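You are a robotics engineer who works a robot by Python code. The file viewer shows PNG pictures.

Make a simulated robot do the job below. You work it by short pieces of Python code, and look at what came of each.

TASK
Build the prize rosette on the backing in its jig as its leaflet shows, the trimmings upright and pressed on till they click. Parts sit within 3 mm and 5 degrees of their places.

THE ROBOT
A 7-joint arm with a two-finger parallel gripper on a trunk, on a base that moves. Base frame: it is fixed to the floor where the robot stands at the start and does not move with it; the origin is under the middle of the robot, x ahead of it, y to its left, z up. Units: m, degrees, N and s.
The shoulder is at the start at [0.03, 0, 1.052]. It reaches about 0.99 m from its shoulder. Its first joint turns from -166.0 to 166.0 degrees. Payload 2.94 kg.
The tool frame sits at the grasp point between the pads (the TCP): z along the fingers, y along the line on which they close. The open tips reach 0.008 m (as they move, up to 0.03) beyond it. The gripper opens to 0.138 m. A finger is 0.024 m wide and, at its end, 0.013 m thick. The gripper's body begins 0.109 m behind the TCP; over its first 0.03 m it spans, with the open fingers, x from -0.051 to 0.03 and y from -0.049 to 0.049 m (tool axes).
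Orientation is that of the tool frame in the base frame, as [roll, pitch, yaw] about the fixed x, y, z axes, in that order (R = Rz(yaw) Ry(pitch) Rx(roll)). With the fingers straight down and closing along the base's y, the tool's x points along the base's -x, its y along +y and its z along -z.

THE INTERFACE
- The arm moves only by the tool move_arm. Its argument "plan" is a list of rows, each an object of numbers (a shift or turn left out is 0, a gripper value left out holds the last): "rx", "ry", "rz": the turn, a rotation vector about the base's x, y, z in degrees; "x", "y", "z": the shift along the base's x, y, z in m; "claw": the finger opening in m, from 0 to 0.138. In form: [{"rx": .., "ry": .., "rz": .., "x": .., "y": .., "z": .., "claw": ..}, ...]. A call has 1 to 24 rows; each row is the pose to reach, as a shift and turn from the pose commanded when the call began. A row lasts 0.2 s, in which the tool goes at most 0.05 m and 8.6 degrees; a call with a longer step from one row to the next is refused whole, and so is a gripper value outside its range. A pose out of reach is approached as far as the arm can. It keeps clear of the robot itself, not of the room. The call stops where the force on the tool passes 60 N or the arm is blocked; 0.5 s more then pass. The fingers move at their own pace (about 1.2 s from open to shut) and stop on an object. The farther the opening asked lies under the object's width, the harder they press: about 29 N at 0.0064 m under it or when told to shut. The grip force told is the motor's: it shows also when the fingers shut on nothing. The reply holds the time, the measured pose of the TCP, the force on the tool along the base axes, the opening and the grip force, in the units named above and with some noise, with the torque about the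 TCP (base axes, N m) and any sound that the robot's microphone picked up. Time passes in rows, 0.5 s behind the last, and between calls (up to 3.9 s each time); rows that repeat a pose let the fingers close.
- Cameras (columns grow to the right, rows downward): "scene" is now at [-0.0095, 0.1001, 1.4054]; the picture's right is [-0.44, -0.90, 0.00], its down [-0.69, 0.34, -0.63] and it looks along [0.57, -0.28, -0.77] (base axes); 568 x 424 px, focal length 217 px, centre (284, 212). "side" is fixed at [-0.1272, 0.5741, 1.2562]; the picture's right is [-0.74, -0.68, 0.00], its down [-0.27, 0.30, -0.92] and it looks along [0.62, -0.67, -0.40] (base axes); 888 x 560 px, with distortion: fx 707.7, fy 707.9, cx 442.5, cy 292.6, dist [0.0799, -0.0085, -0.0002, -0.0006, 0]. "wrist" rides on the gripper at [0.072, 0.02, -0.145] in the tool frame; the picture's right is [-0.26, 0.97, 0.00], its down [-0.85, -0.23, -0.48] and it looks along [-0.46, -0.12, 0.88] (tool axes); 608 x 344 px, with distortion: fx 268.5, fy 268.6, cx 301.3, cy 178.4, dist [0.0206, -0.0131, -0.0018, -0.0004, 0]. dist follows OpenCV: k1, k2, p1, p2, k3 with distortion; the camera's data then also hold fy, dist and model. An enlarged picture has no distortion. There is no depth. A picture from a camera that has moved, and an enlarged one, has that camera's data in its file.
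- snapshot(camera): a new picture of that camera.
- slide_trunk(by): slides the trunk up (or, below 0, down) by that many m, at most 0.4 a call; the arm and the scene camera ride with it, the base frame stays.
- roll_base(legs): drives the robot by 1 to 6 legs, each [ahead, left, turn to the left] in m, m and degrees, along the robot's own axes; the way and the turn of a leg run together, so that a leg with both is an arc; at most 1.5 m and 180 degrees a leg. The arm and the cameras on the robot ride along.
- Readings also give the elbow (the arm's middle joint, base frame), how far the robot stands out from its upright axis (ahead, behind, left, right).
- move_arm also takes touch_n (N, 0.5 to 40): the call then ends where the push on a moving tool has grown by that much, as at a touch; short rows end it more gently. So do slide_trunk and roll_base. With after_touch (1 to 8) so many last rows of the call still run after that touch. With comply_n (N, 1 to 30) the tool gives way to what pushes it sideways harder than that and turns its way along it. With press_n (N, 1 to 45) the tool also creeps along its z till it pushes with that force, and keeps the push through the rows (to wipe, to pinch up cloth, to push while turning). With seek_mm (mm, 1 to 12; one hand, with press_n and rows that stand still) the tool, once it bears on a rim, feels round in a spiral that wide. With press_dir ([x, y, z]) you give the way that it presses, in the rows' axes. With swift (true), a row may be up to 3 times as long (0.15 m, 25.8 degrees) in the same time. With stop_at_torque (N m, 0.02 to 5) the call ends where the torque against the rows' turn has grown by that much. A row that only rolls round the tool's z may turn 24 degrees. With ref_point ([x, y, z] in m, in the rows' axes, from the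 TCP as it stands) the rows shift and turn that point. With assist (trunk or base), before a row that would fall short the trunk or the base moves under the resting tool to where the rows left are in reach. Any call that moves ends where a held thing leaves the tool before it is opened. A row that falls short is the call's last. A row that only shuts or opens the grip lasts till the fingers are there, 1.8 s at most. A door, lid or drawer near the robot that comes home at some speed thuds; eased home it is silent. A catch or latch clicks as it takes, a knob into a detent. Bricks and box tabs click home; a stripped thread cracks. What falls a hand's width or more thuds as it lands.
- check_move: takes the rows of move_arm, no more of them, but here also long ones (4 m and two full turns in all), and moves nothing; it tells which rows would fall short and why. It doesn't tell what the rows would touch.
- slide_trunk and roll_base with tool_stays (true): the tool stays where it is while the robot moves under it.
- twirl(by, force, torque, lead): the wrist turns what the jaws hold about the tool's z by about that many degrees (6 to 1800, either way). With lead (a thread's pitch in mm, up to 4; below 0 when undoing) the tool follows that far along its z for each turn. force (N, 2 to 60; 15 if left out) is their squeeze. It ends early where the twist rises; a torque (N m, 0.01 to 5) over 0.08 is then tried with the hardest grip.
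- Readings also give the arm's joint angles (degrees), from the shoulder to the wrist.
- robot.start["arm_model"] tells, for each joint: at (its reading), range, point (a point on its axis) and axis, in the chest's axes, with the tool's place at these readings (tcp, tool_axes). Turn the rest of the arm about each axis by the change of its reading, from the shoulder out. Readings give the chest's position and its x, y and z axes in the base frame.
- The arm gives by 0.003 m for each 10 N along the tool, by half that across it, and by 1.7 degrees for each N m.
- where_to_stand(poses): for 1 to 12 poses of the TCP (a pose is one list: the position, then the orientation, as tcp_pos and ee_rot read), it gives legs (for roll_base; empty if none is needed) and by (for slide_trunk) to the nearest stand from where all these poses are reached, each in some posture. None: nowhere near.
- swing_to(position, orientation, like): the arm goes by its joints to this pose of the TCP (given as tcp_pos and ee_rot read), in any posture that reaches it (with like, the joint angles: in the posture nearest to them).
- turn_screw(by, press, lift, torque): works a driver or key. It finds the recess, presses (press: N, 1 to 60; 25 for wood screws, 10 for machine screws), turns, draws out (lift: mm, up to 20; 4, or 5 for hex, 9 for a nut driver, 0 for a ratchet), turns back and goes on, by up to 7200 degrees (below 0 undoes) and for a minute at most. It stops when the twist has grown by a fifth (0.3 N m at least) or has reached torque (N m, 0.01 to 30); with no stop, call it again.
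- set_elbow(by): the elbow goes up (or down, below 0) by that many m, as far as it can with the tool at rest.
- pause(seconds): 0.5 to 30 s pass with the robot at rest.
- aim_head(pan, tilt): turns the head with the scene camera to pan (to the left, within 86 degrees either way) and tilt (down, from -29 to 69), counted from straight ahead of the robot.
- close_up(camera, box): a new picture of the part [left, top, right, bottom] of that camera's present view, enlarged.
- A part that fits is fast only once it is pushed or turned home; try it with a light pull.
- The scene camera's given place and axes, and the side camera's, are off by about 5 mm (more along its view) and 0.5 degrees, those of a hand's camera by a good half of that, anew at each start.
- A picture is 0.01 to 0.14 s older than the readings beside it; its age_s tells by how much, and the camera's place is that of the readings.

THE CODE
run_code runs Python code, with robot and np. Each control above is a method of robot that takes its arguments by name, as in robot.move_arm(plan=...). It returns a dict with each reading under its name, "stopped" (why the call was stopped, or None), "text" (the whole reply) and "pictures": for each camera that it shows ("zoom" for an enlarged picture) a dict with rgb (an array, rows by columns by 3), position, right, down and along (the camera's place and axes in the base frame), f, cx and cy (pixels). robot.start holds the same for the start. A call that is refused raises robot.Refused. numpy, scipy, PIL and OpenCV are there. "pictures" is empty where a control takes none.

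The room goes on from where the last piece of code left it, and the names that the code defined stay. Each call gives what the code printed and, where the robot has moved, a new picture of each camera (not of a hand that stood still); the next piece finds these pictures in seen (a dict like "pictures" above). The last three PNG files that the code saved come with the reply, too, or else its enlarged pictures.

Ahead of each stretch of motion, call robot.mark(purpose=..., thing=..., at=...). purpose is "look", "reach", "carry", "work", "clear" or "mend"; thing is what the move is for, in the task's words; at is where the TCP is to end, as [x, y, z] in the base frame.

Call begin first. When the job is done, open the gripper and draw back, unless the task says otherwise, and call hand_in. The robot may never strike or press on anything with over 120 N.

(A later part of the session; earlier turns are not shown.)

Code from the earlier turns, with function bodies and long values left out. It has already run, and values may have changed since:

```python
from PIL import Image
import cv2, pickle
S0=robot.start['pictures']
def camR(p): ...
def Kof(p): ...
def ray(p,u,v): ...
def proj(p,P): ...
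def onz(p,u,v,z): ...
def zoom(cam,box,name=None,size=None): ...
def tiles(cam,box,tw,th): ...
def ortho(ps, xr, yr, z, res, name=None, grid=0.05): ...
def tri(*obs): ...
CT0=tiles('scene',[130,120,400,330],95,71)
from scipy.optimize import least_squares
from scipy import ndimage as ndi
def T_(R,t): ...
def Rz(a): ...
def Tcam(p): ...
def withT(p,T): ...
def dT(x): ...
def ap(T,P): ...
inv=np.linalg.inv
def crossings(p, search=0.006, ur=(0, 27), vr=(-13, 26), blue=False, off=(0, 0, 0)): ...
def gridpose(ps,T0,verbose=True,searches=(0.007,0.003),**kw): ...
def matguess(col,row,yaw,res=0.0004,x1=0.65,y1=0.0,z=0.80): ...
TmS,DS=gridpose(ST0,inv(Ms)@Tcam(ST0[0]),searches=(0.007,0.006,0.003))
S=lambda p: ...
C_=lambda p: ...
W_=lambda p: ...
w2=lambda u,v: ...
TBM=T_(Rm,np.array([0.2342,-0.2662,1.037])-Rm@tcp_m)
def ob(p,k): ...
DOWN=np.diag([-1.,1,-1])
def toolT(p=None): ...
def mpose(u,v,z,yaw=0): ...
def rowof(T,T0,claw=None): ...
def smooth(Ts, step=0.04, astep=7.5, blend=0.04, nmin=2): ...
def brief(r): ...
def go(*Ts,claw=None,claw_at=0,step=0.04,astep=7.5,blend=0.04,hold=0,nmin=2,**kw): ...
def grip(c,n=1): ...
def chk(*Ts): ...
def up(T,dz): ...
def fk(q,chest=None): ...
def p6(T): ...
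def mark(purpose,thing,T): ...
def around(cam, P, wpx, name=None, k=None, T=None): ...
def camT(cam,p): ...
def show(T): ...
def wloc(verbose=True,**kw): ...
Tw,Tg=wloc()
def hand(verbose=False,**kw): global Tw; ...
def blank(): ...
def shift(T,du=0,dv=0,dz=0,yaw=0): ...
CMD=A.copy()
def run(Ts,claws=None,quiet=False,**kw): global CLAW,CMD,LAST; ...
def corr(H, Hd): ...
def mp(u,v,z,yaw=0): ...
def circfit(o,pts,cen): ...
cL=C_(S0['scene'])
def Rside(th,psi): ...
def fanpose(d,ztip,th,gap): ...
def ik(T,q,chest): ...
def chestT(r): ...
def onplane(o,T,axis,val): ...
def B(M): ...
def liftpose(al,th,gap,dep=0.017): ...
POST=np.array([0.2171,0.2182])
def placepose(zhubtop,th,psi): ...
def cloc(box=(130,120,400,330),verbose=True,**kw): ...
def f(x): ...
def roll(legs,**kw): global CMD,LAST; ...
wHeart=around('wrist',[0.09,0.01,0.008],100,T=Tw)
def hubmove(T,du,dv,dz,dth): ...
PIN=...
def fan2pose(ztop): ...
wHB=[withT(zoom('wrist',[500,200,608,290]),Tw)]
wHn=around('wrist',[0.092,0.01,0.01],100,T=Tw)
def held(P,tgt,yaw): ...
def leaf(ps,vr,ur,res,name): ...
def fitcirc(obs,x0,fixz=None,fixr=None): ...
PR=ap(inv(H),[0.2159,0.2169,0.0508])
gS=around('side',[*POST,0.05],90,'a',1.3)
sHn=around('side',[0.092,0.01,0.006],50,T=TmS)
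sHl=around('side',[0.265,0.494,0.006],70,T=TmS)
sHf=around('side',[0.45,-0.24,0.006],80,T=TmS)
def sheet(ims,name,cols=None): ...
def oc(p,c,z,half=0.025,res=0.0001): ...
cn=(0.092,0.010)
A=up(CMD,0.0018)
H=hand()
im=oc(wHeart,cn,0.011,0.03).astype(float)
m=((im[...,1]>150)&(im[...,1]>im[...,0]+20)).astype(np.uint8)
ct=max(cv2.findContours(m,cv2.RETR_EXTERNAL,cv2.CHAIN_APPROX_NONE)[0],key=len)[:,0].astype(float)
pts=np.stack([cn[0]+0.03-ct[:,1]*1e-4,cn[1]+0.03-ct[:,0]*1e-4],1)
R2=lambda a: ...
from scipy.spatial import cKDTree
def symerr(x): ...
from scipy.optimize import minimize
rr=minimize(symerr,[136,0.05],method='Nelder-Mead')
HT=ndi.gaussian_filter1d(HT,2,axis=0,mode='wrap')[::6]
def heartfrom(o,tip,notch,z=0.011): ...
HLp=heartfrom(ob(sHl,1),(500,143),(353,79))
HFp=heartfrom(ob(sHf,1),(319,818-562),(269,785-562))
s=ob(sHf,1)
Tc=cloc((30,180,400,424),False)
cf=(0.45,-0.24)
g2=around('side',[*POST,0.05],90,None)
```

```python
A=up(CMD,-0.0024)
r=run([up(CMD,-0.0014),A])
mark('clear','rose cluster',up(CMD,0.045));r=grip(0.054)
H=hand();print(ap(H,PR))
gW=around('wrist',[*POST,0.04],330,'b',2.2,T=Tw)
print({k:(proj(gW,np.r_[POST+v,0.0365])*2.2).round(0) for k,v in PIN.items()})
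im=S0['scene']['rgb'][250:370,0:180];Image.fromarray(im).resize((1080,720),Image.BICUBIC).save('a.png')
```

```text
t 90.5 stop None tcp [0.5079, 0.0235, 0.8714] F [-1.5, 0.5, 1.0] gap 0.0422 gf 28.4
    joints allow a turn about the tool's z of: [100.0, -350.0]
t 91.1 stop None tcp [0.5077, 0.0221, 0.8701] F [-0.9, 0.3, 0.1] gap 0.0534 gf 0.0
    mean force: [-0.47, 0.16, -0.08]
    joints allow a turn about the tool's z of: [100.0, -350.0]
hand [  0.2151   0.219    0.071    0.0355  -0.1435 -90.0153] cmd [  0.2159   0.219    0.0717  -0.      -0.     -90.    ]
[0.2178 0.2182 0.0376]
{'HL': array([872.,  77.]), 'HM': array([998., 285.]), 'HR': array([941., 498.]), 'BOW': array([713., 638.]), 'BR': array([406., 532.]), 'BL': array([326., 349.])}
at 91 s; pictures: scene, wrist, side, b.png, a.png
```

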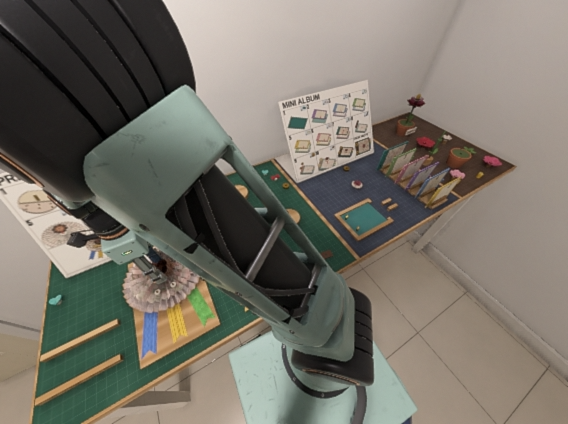

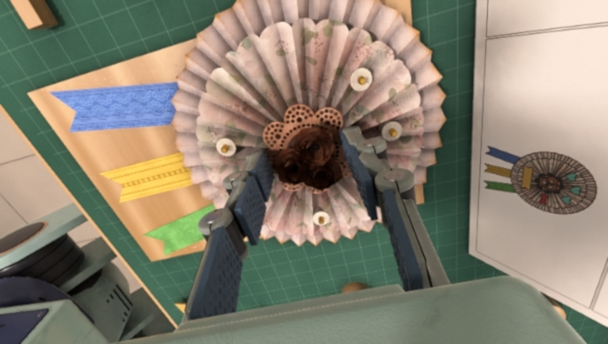

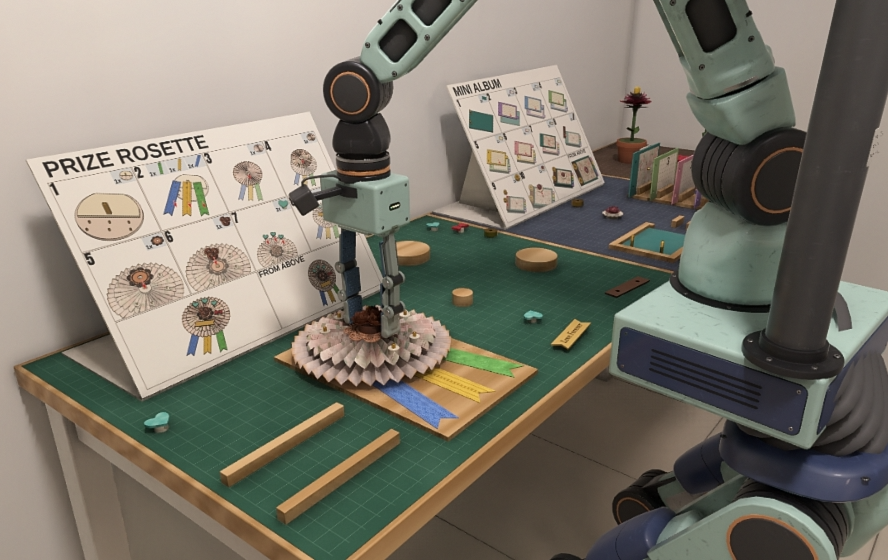

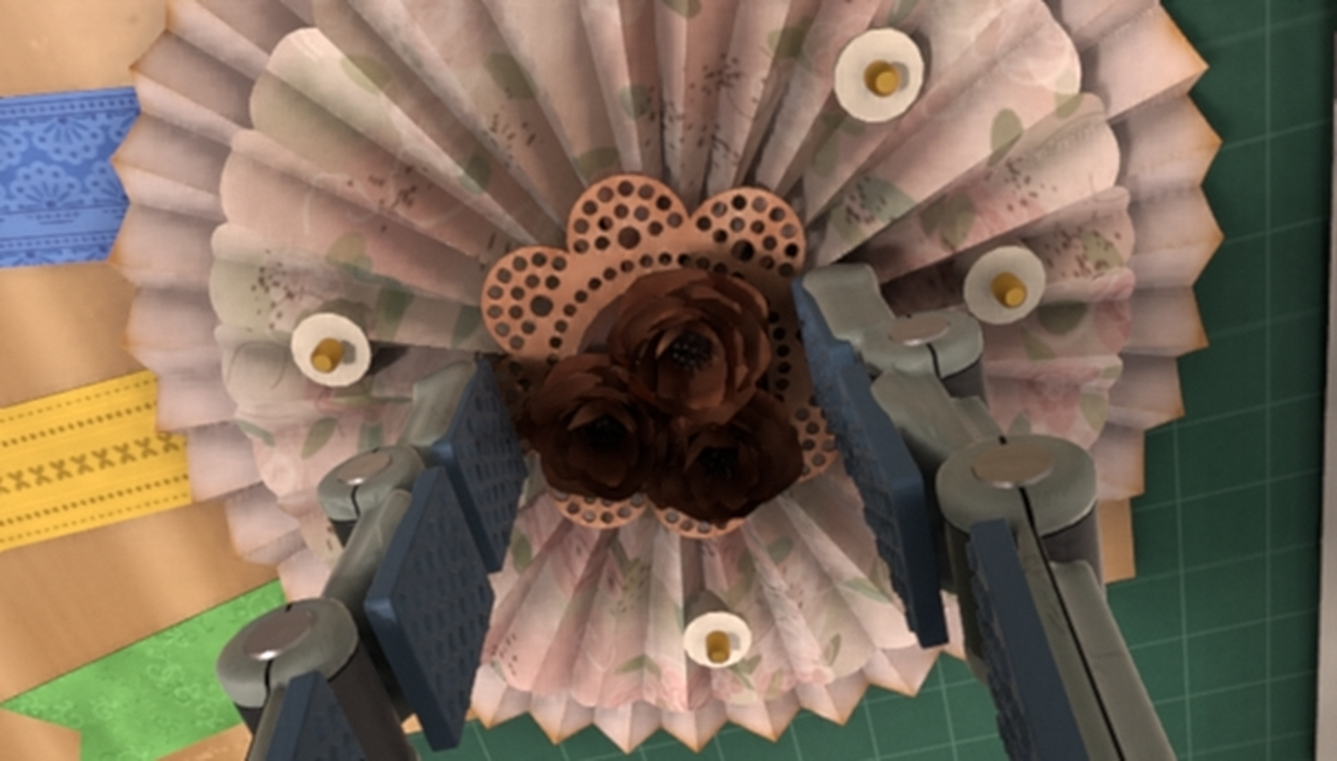

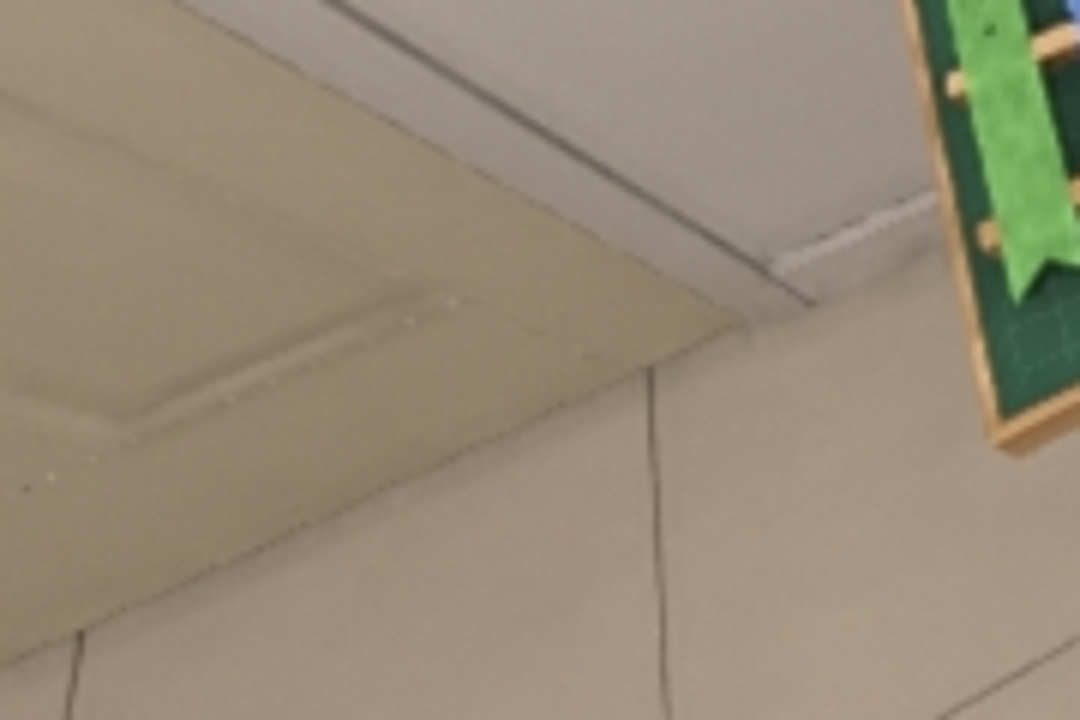

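```python
for p in[(80,631),(650,369),(815,305),(930,255)]:print('wall foot',onz(cL,p[0]/6-.5,250+p[1]/6-.5,-0.7987))
w=ob(gW,2.2);obsP={k:onz(*w(*p),0.0365)[:2] for k,p in[('HL',(878.5,75.5)),('HM',(1004.5,285)),('BOW',(717.5,640)),('BL',(331,349))]}
def fitpins(obsP):
    rr=least_squares(lambda x:np.concatenate([x[:2]+R2(x[2])@PIN[k]-v for k,v in obsP.items()])*1000,[*POST,0]);print('rosette',rr.x,np.abs(rr.fun).max())
    return {k:rr.x[:2]+R2(rr.x[2])@v for k,v in PIN.items()},rr.x[2]
PW,RY=fitpins(obsP);print(PW)
def heartgrip(p,yaw,z=0.0345,flip=False):
    c=np.array(p[:2])+R2(yaw)@[0.0005,0];return mp(c[0],c[1],z,yaw+(90 if flip else -90))
def fitheart(pic,x0,z,name=None):
    c=np.array(x0[:2]);res=1e-4;im=oc(pic,c,z,0.022,res).astype(np.float32)
    g=cv2.GaussianBlur(im[...,1]*1.0+im[...,2]*0.6-im[...,0]*1.1,(0,0),1.5)
    t=np.roll(HT,-1,0)-np.roll(HT,1,0);n=np.stack([t[:,1],-t[:,0]],1);n/=np.linalg.norm(n,axis=1)[:,None]
    if (n*HT).sum()<0:n=-n
    def px(x,Q):
        q=Q@R2(x[2]).T+x[:2]*1e-3;return [(0.022-q[:,0])/res,(0.022-q[:,1])/res]
    x=np.array([0,0,x0[2]],float)
    for d in(0.0015,0.0007,0.00025):
        sc=lambda x:-np.mean([ndi.map_coordinates(g,px(x,HT-k*d*n),order=1)-ndi.map_coordinates(g,px(x,HT+k*d*n),order=1) for k in(0.33,0.66,1)])
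        x=minimize(sc,x,method='Nelder-Mead',options=dict(initial_simplex=x+np.r_[np.zeros((1,3)),np.diag([d*500,d*500,d*2000])])).x
    o=cv2.resize(im.astype(np.uint8),None,fx=2,fy=2);a,b=px(x,HT)
    for i,j in zip(a,b):cv2.circle(o,(int(j*2+.5),int(i*2+.5)),1,(255,0,0),-1)
    if name:Image.fromarray(o).save(name+'.png')
    return np.r_[c+x[:2]*1e-3,z],x[2]
G=heartgrip(*HLp);T=corr(H,up(G,0.014))
mark('reach','left heart',TBM@G)
path=smooth([CMD,up(CMD,0.045),up(T,0.04),T],0.04,7.5,0.015)
t=robot.check_move(plan=[rowof(P,CMD) for P in path+[TBM@G]])['text'];print(len(path),t);assert 'every row' in t
cl=[None]*len(path);cl[5]=0.036
r=run(path,cl);print(r['joint angles'],r['chest position'])
H=hand(True)
gW=around('wrist',HLp[0],110,'b',1.5,T=Tw)
print(fitheart(gW,[*HLp[0][:2],HLp[1]],0.011,'a'))
```

```text
wall foot [ 0.5711  1.5143 -0.7987]
wall foot [ 0.5676  1.059  -0.7987]
wall foot [ 0.5533  0.907  -0.7987]
wall foot [ 0.5489  0.7945 -0.7987]
rosette [0.218  0.218  0.0269] 0.37153242544998855
{'HL': array([0.2626, 0.2581]), 'HM': array([0.278, 0.218]), 'HR': array([0.2626, 0.1779]), 'BOW': array([0.2122, 0.157 ]), 'BR': array([0.16 , 0.198]), 'BL': array([0.16 , 0.238])}
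11 every row is in reach
t 93.7 stop None tcp [0.5567, 0.2922, 0.8485] F [0.9, 0.5, -0.1] gap 0.0357 gf 0.1
    joints allow a turn about the tool's z of: [50.0, -320.0]
[-57.9, 64.1, -10.3, 41.6, 9.6, 75.1, 129.9] [0.1277, -0.2614, 1.0532]
n 119 med res mm 0.058 d [ 0.01 -0.03 -0.03] [ 1.  -0.3  1. ]
n 124 med res mm 0.053 d [-0.01  0.   -0.  ] [-0. -0. -0.]
hand [  0.2833   0.4849   0.0492  -0.2907  -0.0149 -83.0713] cmd [  0.2853   0.4841   0.0492  -0.0437   0.1387 -82.7932]
(array([0.2842, 0.4841, 0.011 ]), np.float64(7.289411744390151))
at 94 s; pictures: scene, wrist, side, b.png, a.png
```

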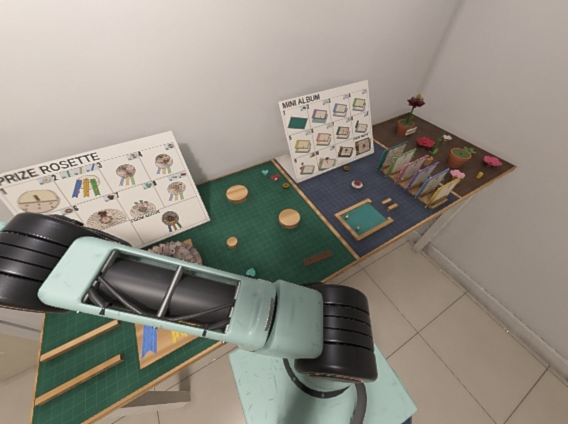

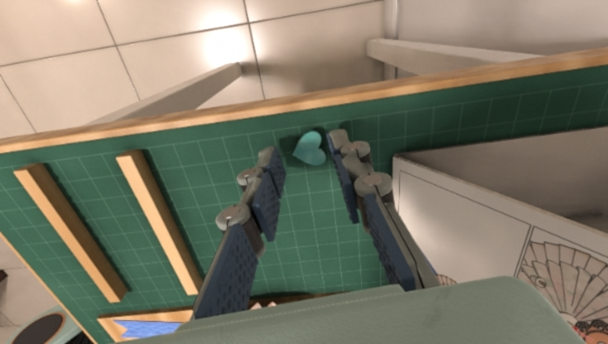

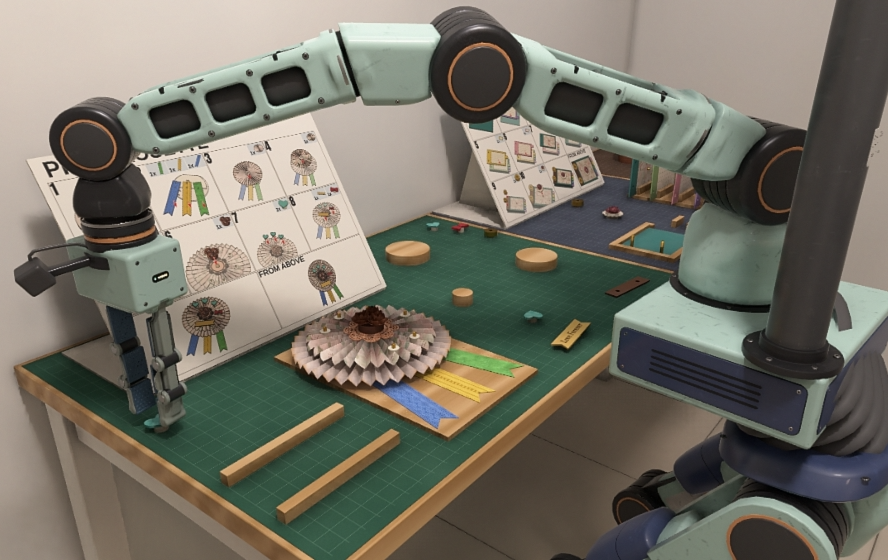

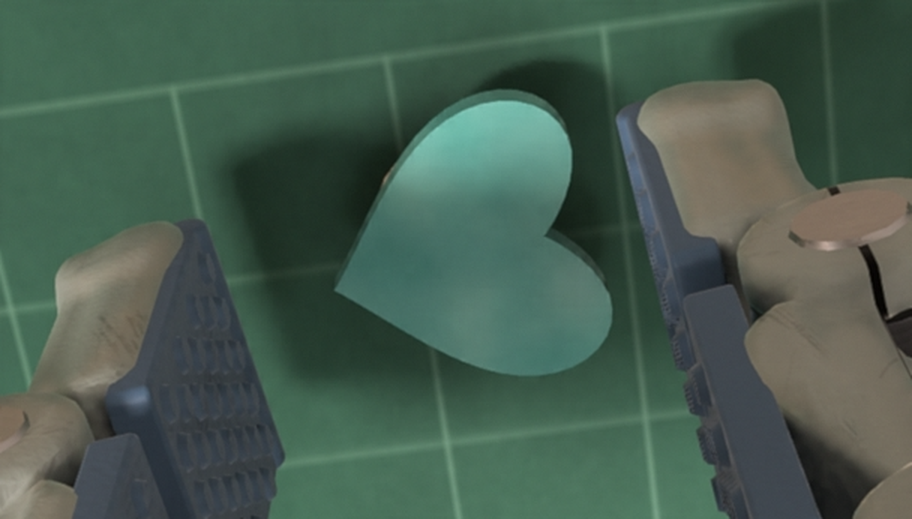

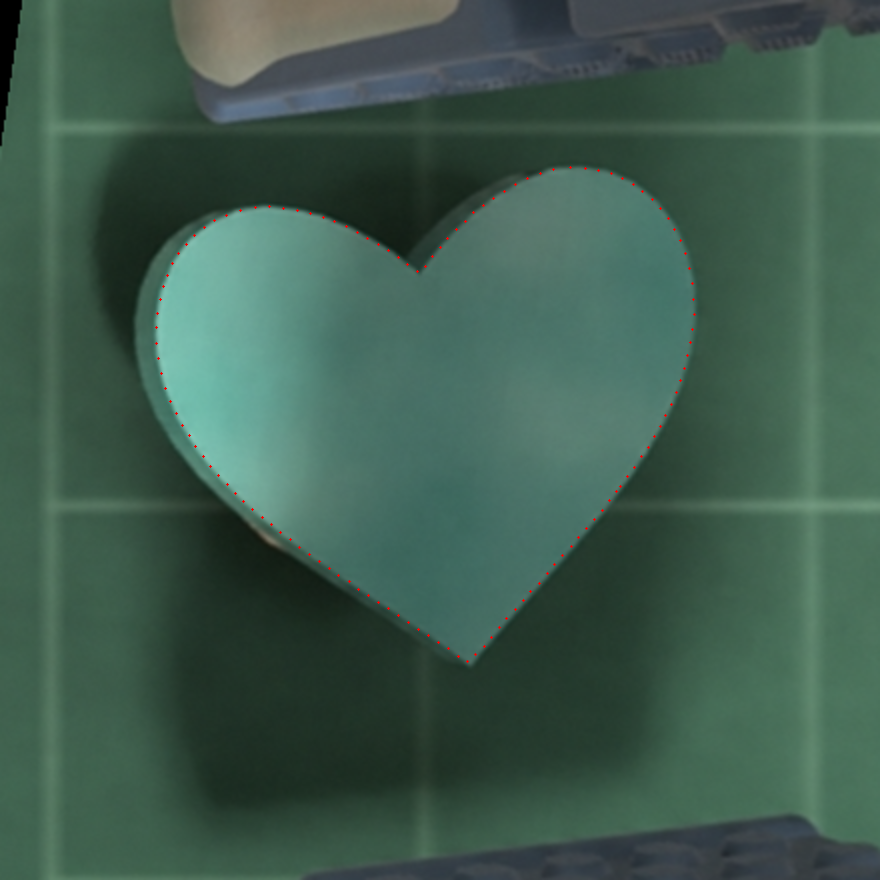

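```python
HLp=(np.array([0.2842,0.4841,0.011]),7.3)
r=go(corr(H,heartgrip(*HLp)),step=0.01)
r=grip(0.0185,1)
H=hand()
gW=around('wrist',HLp[0],110,'b',1.5,T=Tw)
hp,hy=fitheart(gW,[*HLp[0][:2],HLp[1]],0.011,'a');print(hp,hy,ap(inv(H),hp))
```

```text
t 95.0 stop None tcp [0.5597, 0.2908, 0.8325] F [0.6, 0.8, -0.1] gap 0.0357 gf 0.0
    joints allow a turn about the tool's z of: [50.0, -320.0]
t 96.1 stop None tcp [0.5586, 0.2909, 0.8335] F [-0.1, -0.1, 0.7] gap 0.0236 gf 16.4
    mean force: [-0.23, -0.14, 0.12]
    joints allow a turn about the tool's z of: [50.0, -320.0]
hand [  0.2855   0.483    0.0345   0.1214   0.0564 -82.582 ] cmd [  0.2867   0.4834   0.0344   0.2461   0.1536 -82.4213]
[0.2848 0.4836 0.011 ] 8.236663907081518 [ 0.0005 -0.0006  0.0235]
at 96 s; pictures: scene, wrist, side, b.png, a.png
```

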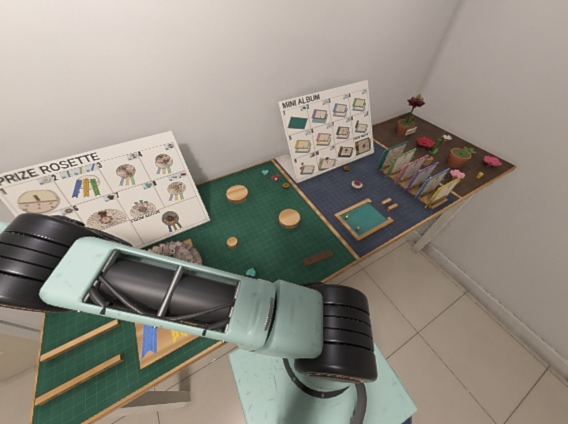

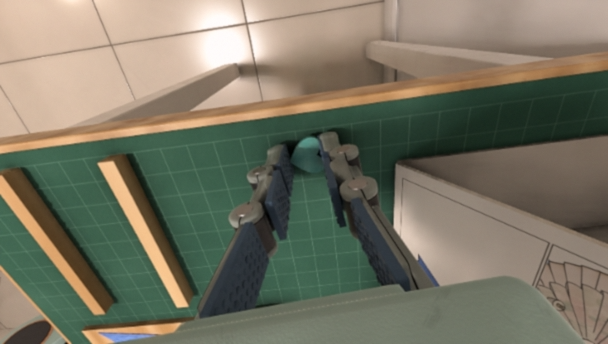

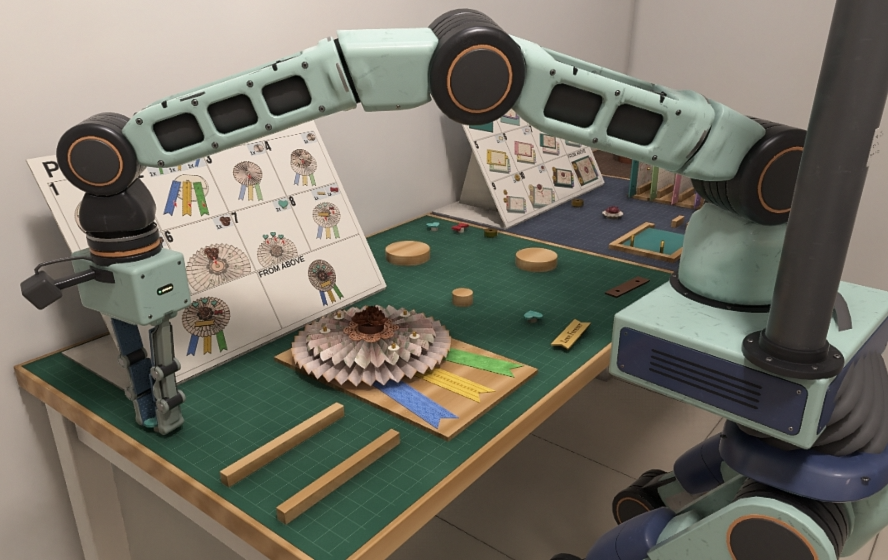

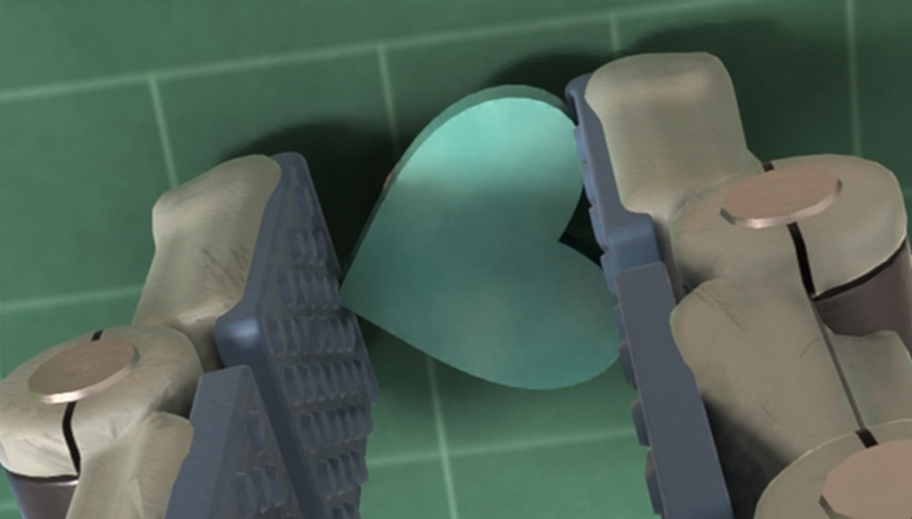

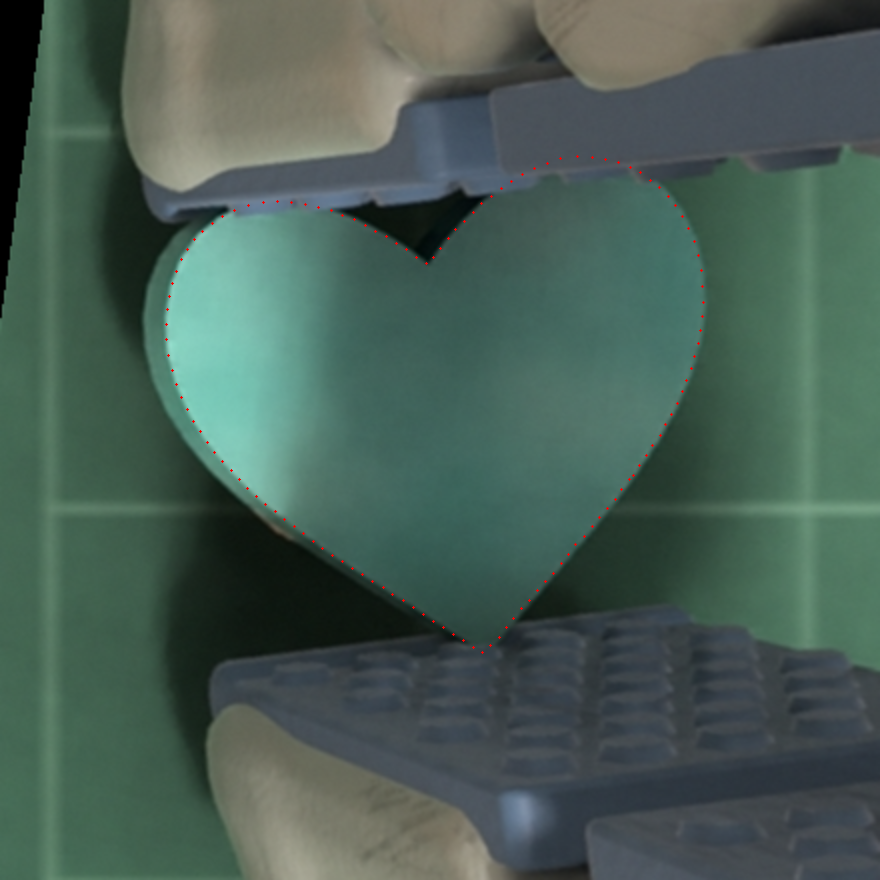

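```python
def yawof(H): 
    M=H[:3,:3]@DOWN;return np.degrees(np.arctan2(M[1,0],M[0,0]))
PH=ap(inv(H),[hp[0],hp[1],0]);DY=hy-yawof(H)
T=corr(H,held(PH,[*PW['HL'],0.0465],RY-DY))
mark('carry','left heart',up(T,-0.01))
r=go(shift(CMD,-0.005,-0.005,0.06),up(T,0.022),T,step=0.035,blend=0.02)
H=hand()
P=ap(H,PH);print(P,PW['HL'])
gW=around('wrist',P,200,'b',2,T=Tw)
print(fitheart(gW,[*P[:2],RY],P[2]+0.011,'a'))
gS=around('side',P,80,'c',1.3)
```

```text
t 98.8 stop None tcp [0.5528, 0.063, 0.88] F [0.4, 0.1, 0.0] gap 0.0236 gf 16.6
    joints allow a turn about the tool's z of: [90.0, -340.0]
hand [  0.2635   0.2575   0.0802  -0.1947  -0.0193 -90.7558] cmd [  0.2644   0.2579   0.0809   0.1338   0.0899 -90.6311]
[0.2629 0.2579 0.0457] [0.2626 0.2581]
(array([0.2629, 0.258 , 0.0567]), np.float64(0.3967814842772087))
at 99 s; pictures: scene, wrist, side, b.png, a.png, c.png
```

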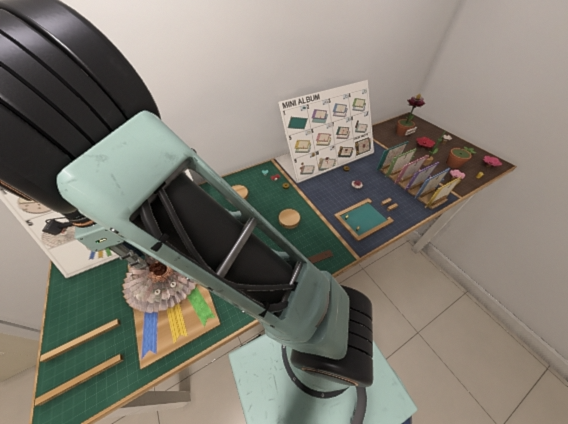

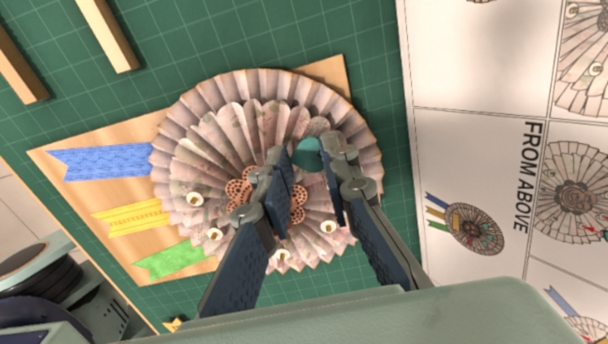

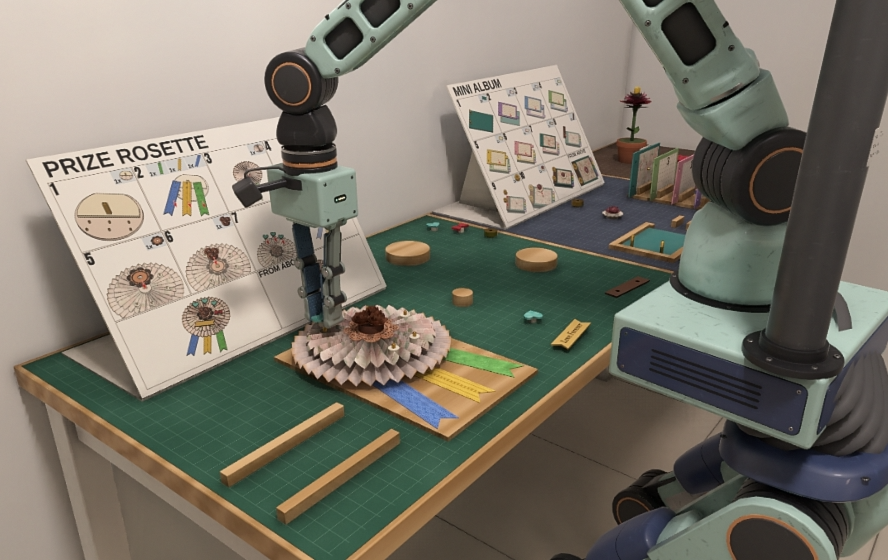

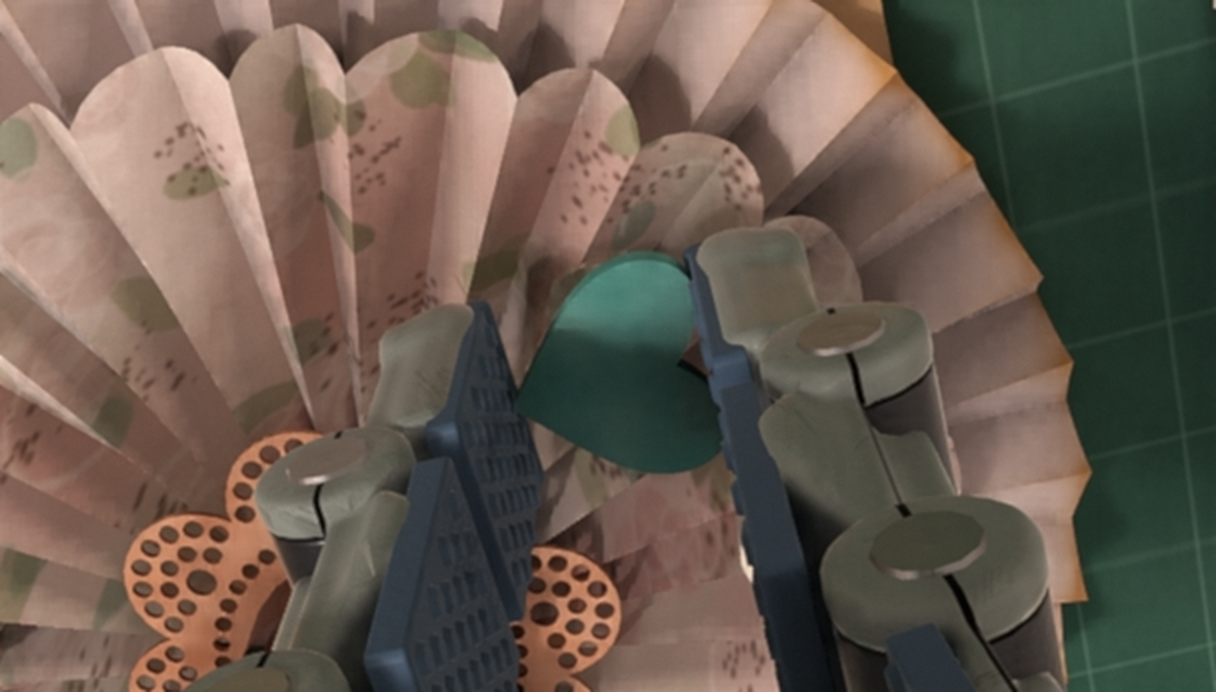

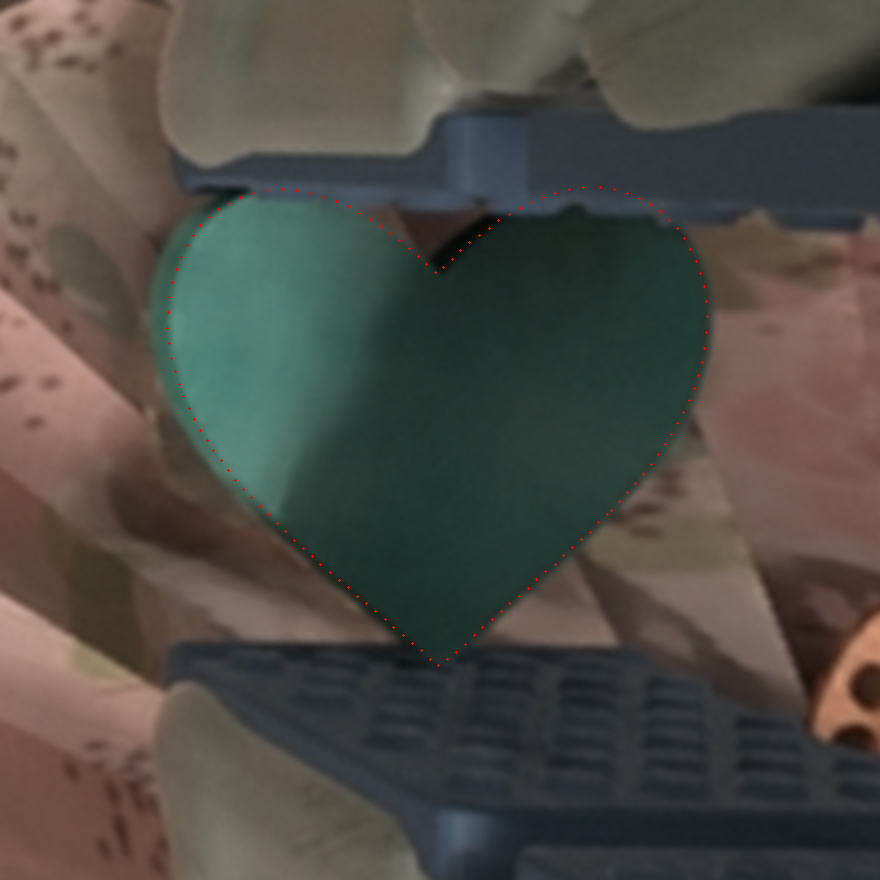

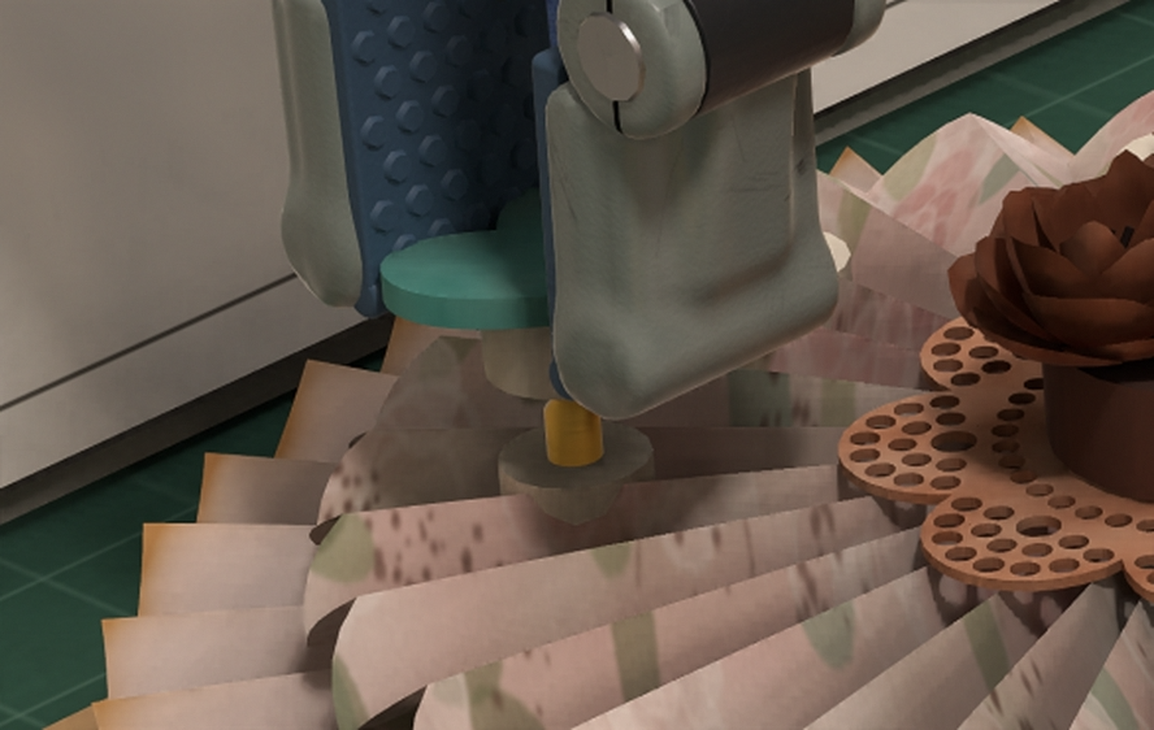

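```python
def presson(P,tgt,thing,zseat=0.0365,extra=0.0025,k=0.7):
    e=(np.array(tgt)-P[:2])*k
    A=shift(CMD,e[0],e[1],-0.0015);E=up(A,-(P[2]-0.0015-zseat+extra))
    mark('work',thing,up(E,extra))
    return go(A,E,step=0.003,blend=0.001,touch_n=9)
r=presson(P,PW['HL'],'left heart')
H=hand();print(ap(H,PH))
gS=around('side',[*PW['HL'],0.045],80,'c',1.3)
```

```text
t 100.2 stop None tcp [0.5535, 0.0651, 0.8709] F [-1.3, 0.3, 3.6] gap 0.0236 gf 17.2
    joints allow a turn about the tool's z of: [90.0, -340.0]
    heard: snap
hand [  0.2632   0.2579   0.0712  -0.0684  -0.1081 -90.7406] cmd [  0.2642   0.258    0.0692   0.1338   0.0899 -90.6311]
[0.2627 0.2584 0.0367]
at 100 s; pictures: scene, wrist, side, c.png
```

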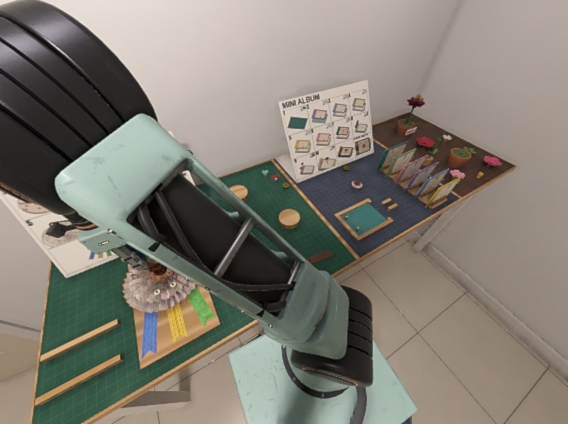

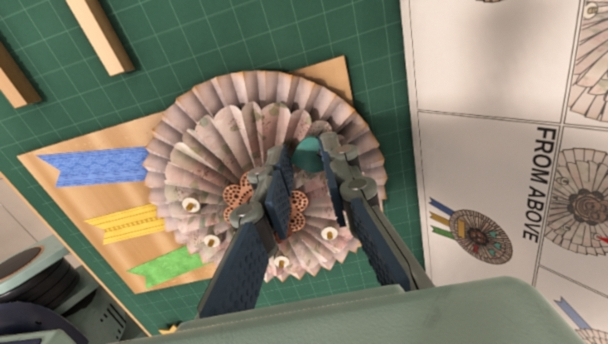

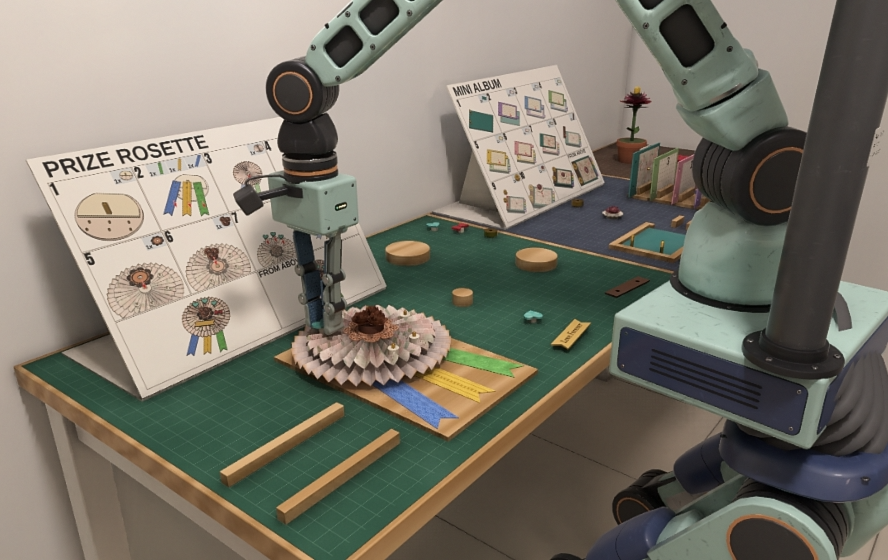

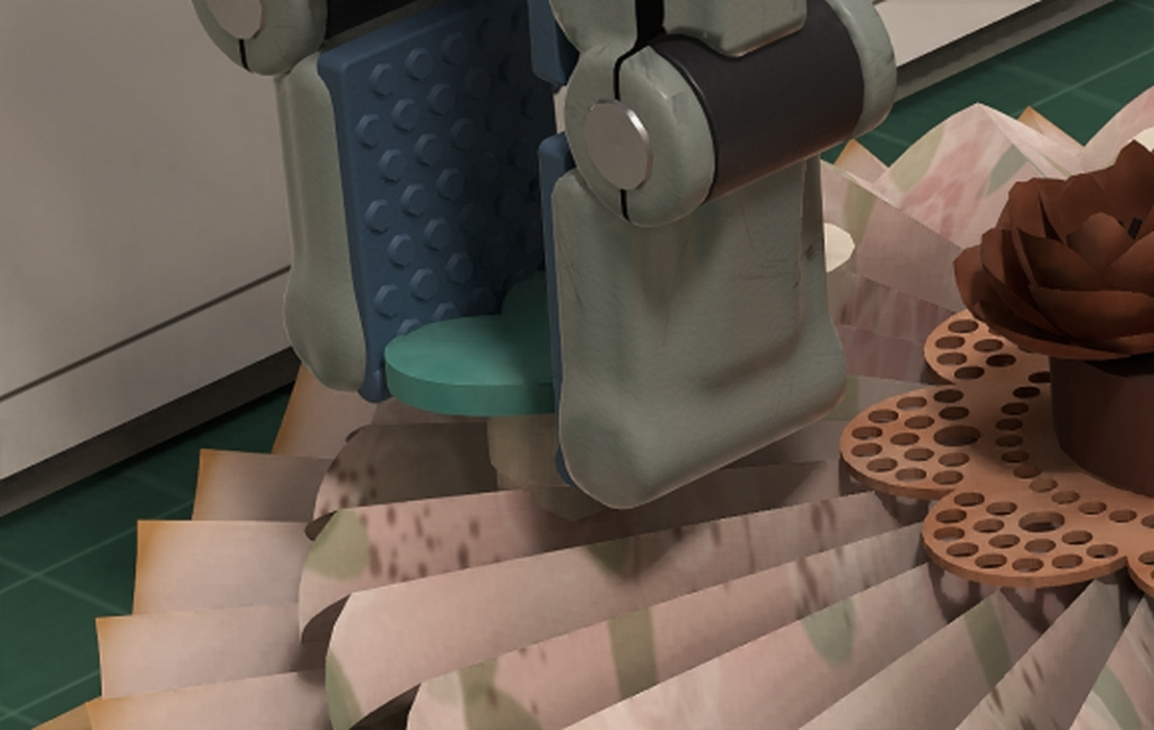

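```python
def pulltest(thing,ref,lift=0.0033,opento=0.032):
    # lift 1 mm past unloading; the fan beside the trimming must follow
    a=around('side',ref,24);A=up(CMD,lift);r=run([A,A]);b=around('side',ref,24)
    g=lambda p:cv2.GaussianBlur(cv2.cvtColor(p['rgb'],cv2.COLOR_RGB2GRAY),(0,0),3).astype(np.float32)
    m=cv2.matchTemplate(g(b),g(a)[150:420,250:640],cv2.TM_CCOEFF_NORMED);_,sc,_,(x,y)=cv2.minMaxLoc(m)
    pm=(proj(a,np.array(ref)+[0,0,0.001])-proj(a,ref))[1];rise=(y-150)/pm;print('fan rose mm',round(rise,2),round(sc,2))
    sheet([a,b],'c')
    if rise>0.3:
        mark('clear',thing,up(CMD,0.04));B_=up(CMD,-min(rise,1.5)*1e-3-0.0003);run([B_,B_],[None,opento]);return True
    return False
ok=pulltest('left heart',[0.25,0.283,0.033])
if ok:
    HFp=(np.array([0.4778,-0.2313,0.011]),-24.0)
    G=heartgrip(*HFp,flip=True);T=TBM@up(G,0.016)
    mark('reach','far heart',TBM@G)
    path=smooth([CMD,up(CMD,0.045),mpose(0.33,-0.06,0.11,20),shift(T,-0.012,0.004,0.035),T],0.04,8.3,0.02)
    t=robot.check_move(plan=[rowof(P,CMD) for P in path[::2]+[TBM@G]])['text'];print(len(path),t);assert 'every row' in t
    cl=[None]*len(path);cl[5]=0.036
    r=run(path,cl);print(r['joint angles'],r['chest position'])
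    H=hand(True)
    gW=around('wrist',HFp[0],110,None,T=Tw)
    HFp=fitheart(gW,[*HFp[0][:2],HFp[1]],0.011,'a');print(HFp)
    wBow=around('wrist',[0.4305,-0.255,0.01],110,'b',1.5,T=Tw)
```

```text
t 100.8 stop None tcp [0.5524, 0.0654, 0.8711] F [1.6, 0.2, -0.7] gap 0.0236 gf 16.6
    joints allow a turn about the tool's z of: [90.0, -340.0]
fan rose mm 0.65 1.0
t 101.5 stop None tcp [0.5524, 0.0655, 0.8712] F [0.0, 0.2, 0.4] gap 0.0315 gf 0.1
    joints allow a turn about the tool's z of: [90.0, -340.0]
23 every row is in reach
t 106.6 stop None tcp [0.7994, -0.4094, 0.8485] F [-0.3, 0.7, 0.5] gap 0.0354 gf 0.0
    joints allow a turn about the tool's z of: [270.0, -100.0]
[16.8, 57.3, 8.6, 54.7, -7.8, 68.4, -79.2] [0.1278, -0.2614, 1.0532]
n 100 med res mm 0.064 d [-0.03 -0.1  -0.02] [ 0.6 -1.   1.2]
n 100 med res mm 0.06 d [-0. -0.  0.] [-0. -0. -0.]
hand [ 0.4778 -0.2309  0.0496  0.0049 -0.0654 65.9879] cmd [ 0.4783 -0.2315  0.0505  0.      0.     66.    ]
(array([ 0.4768, -0.2306,  0.011 ]), np.float64(-25.529765801718337))
at 107 s; pictures: scene, wrist, side, c.png, a.png, b.png
```

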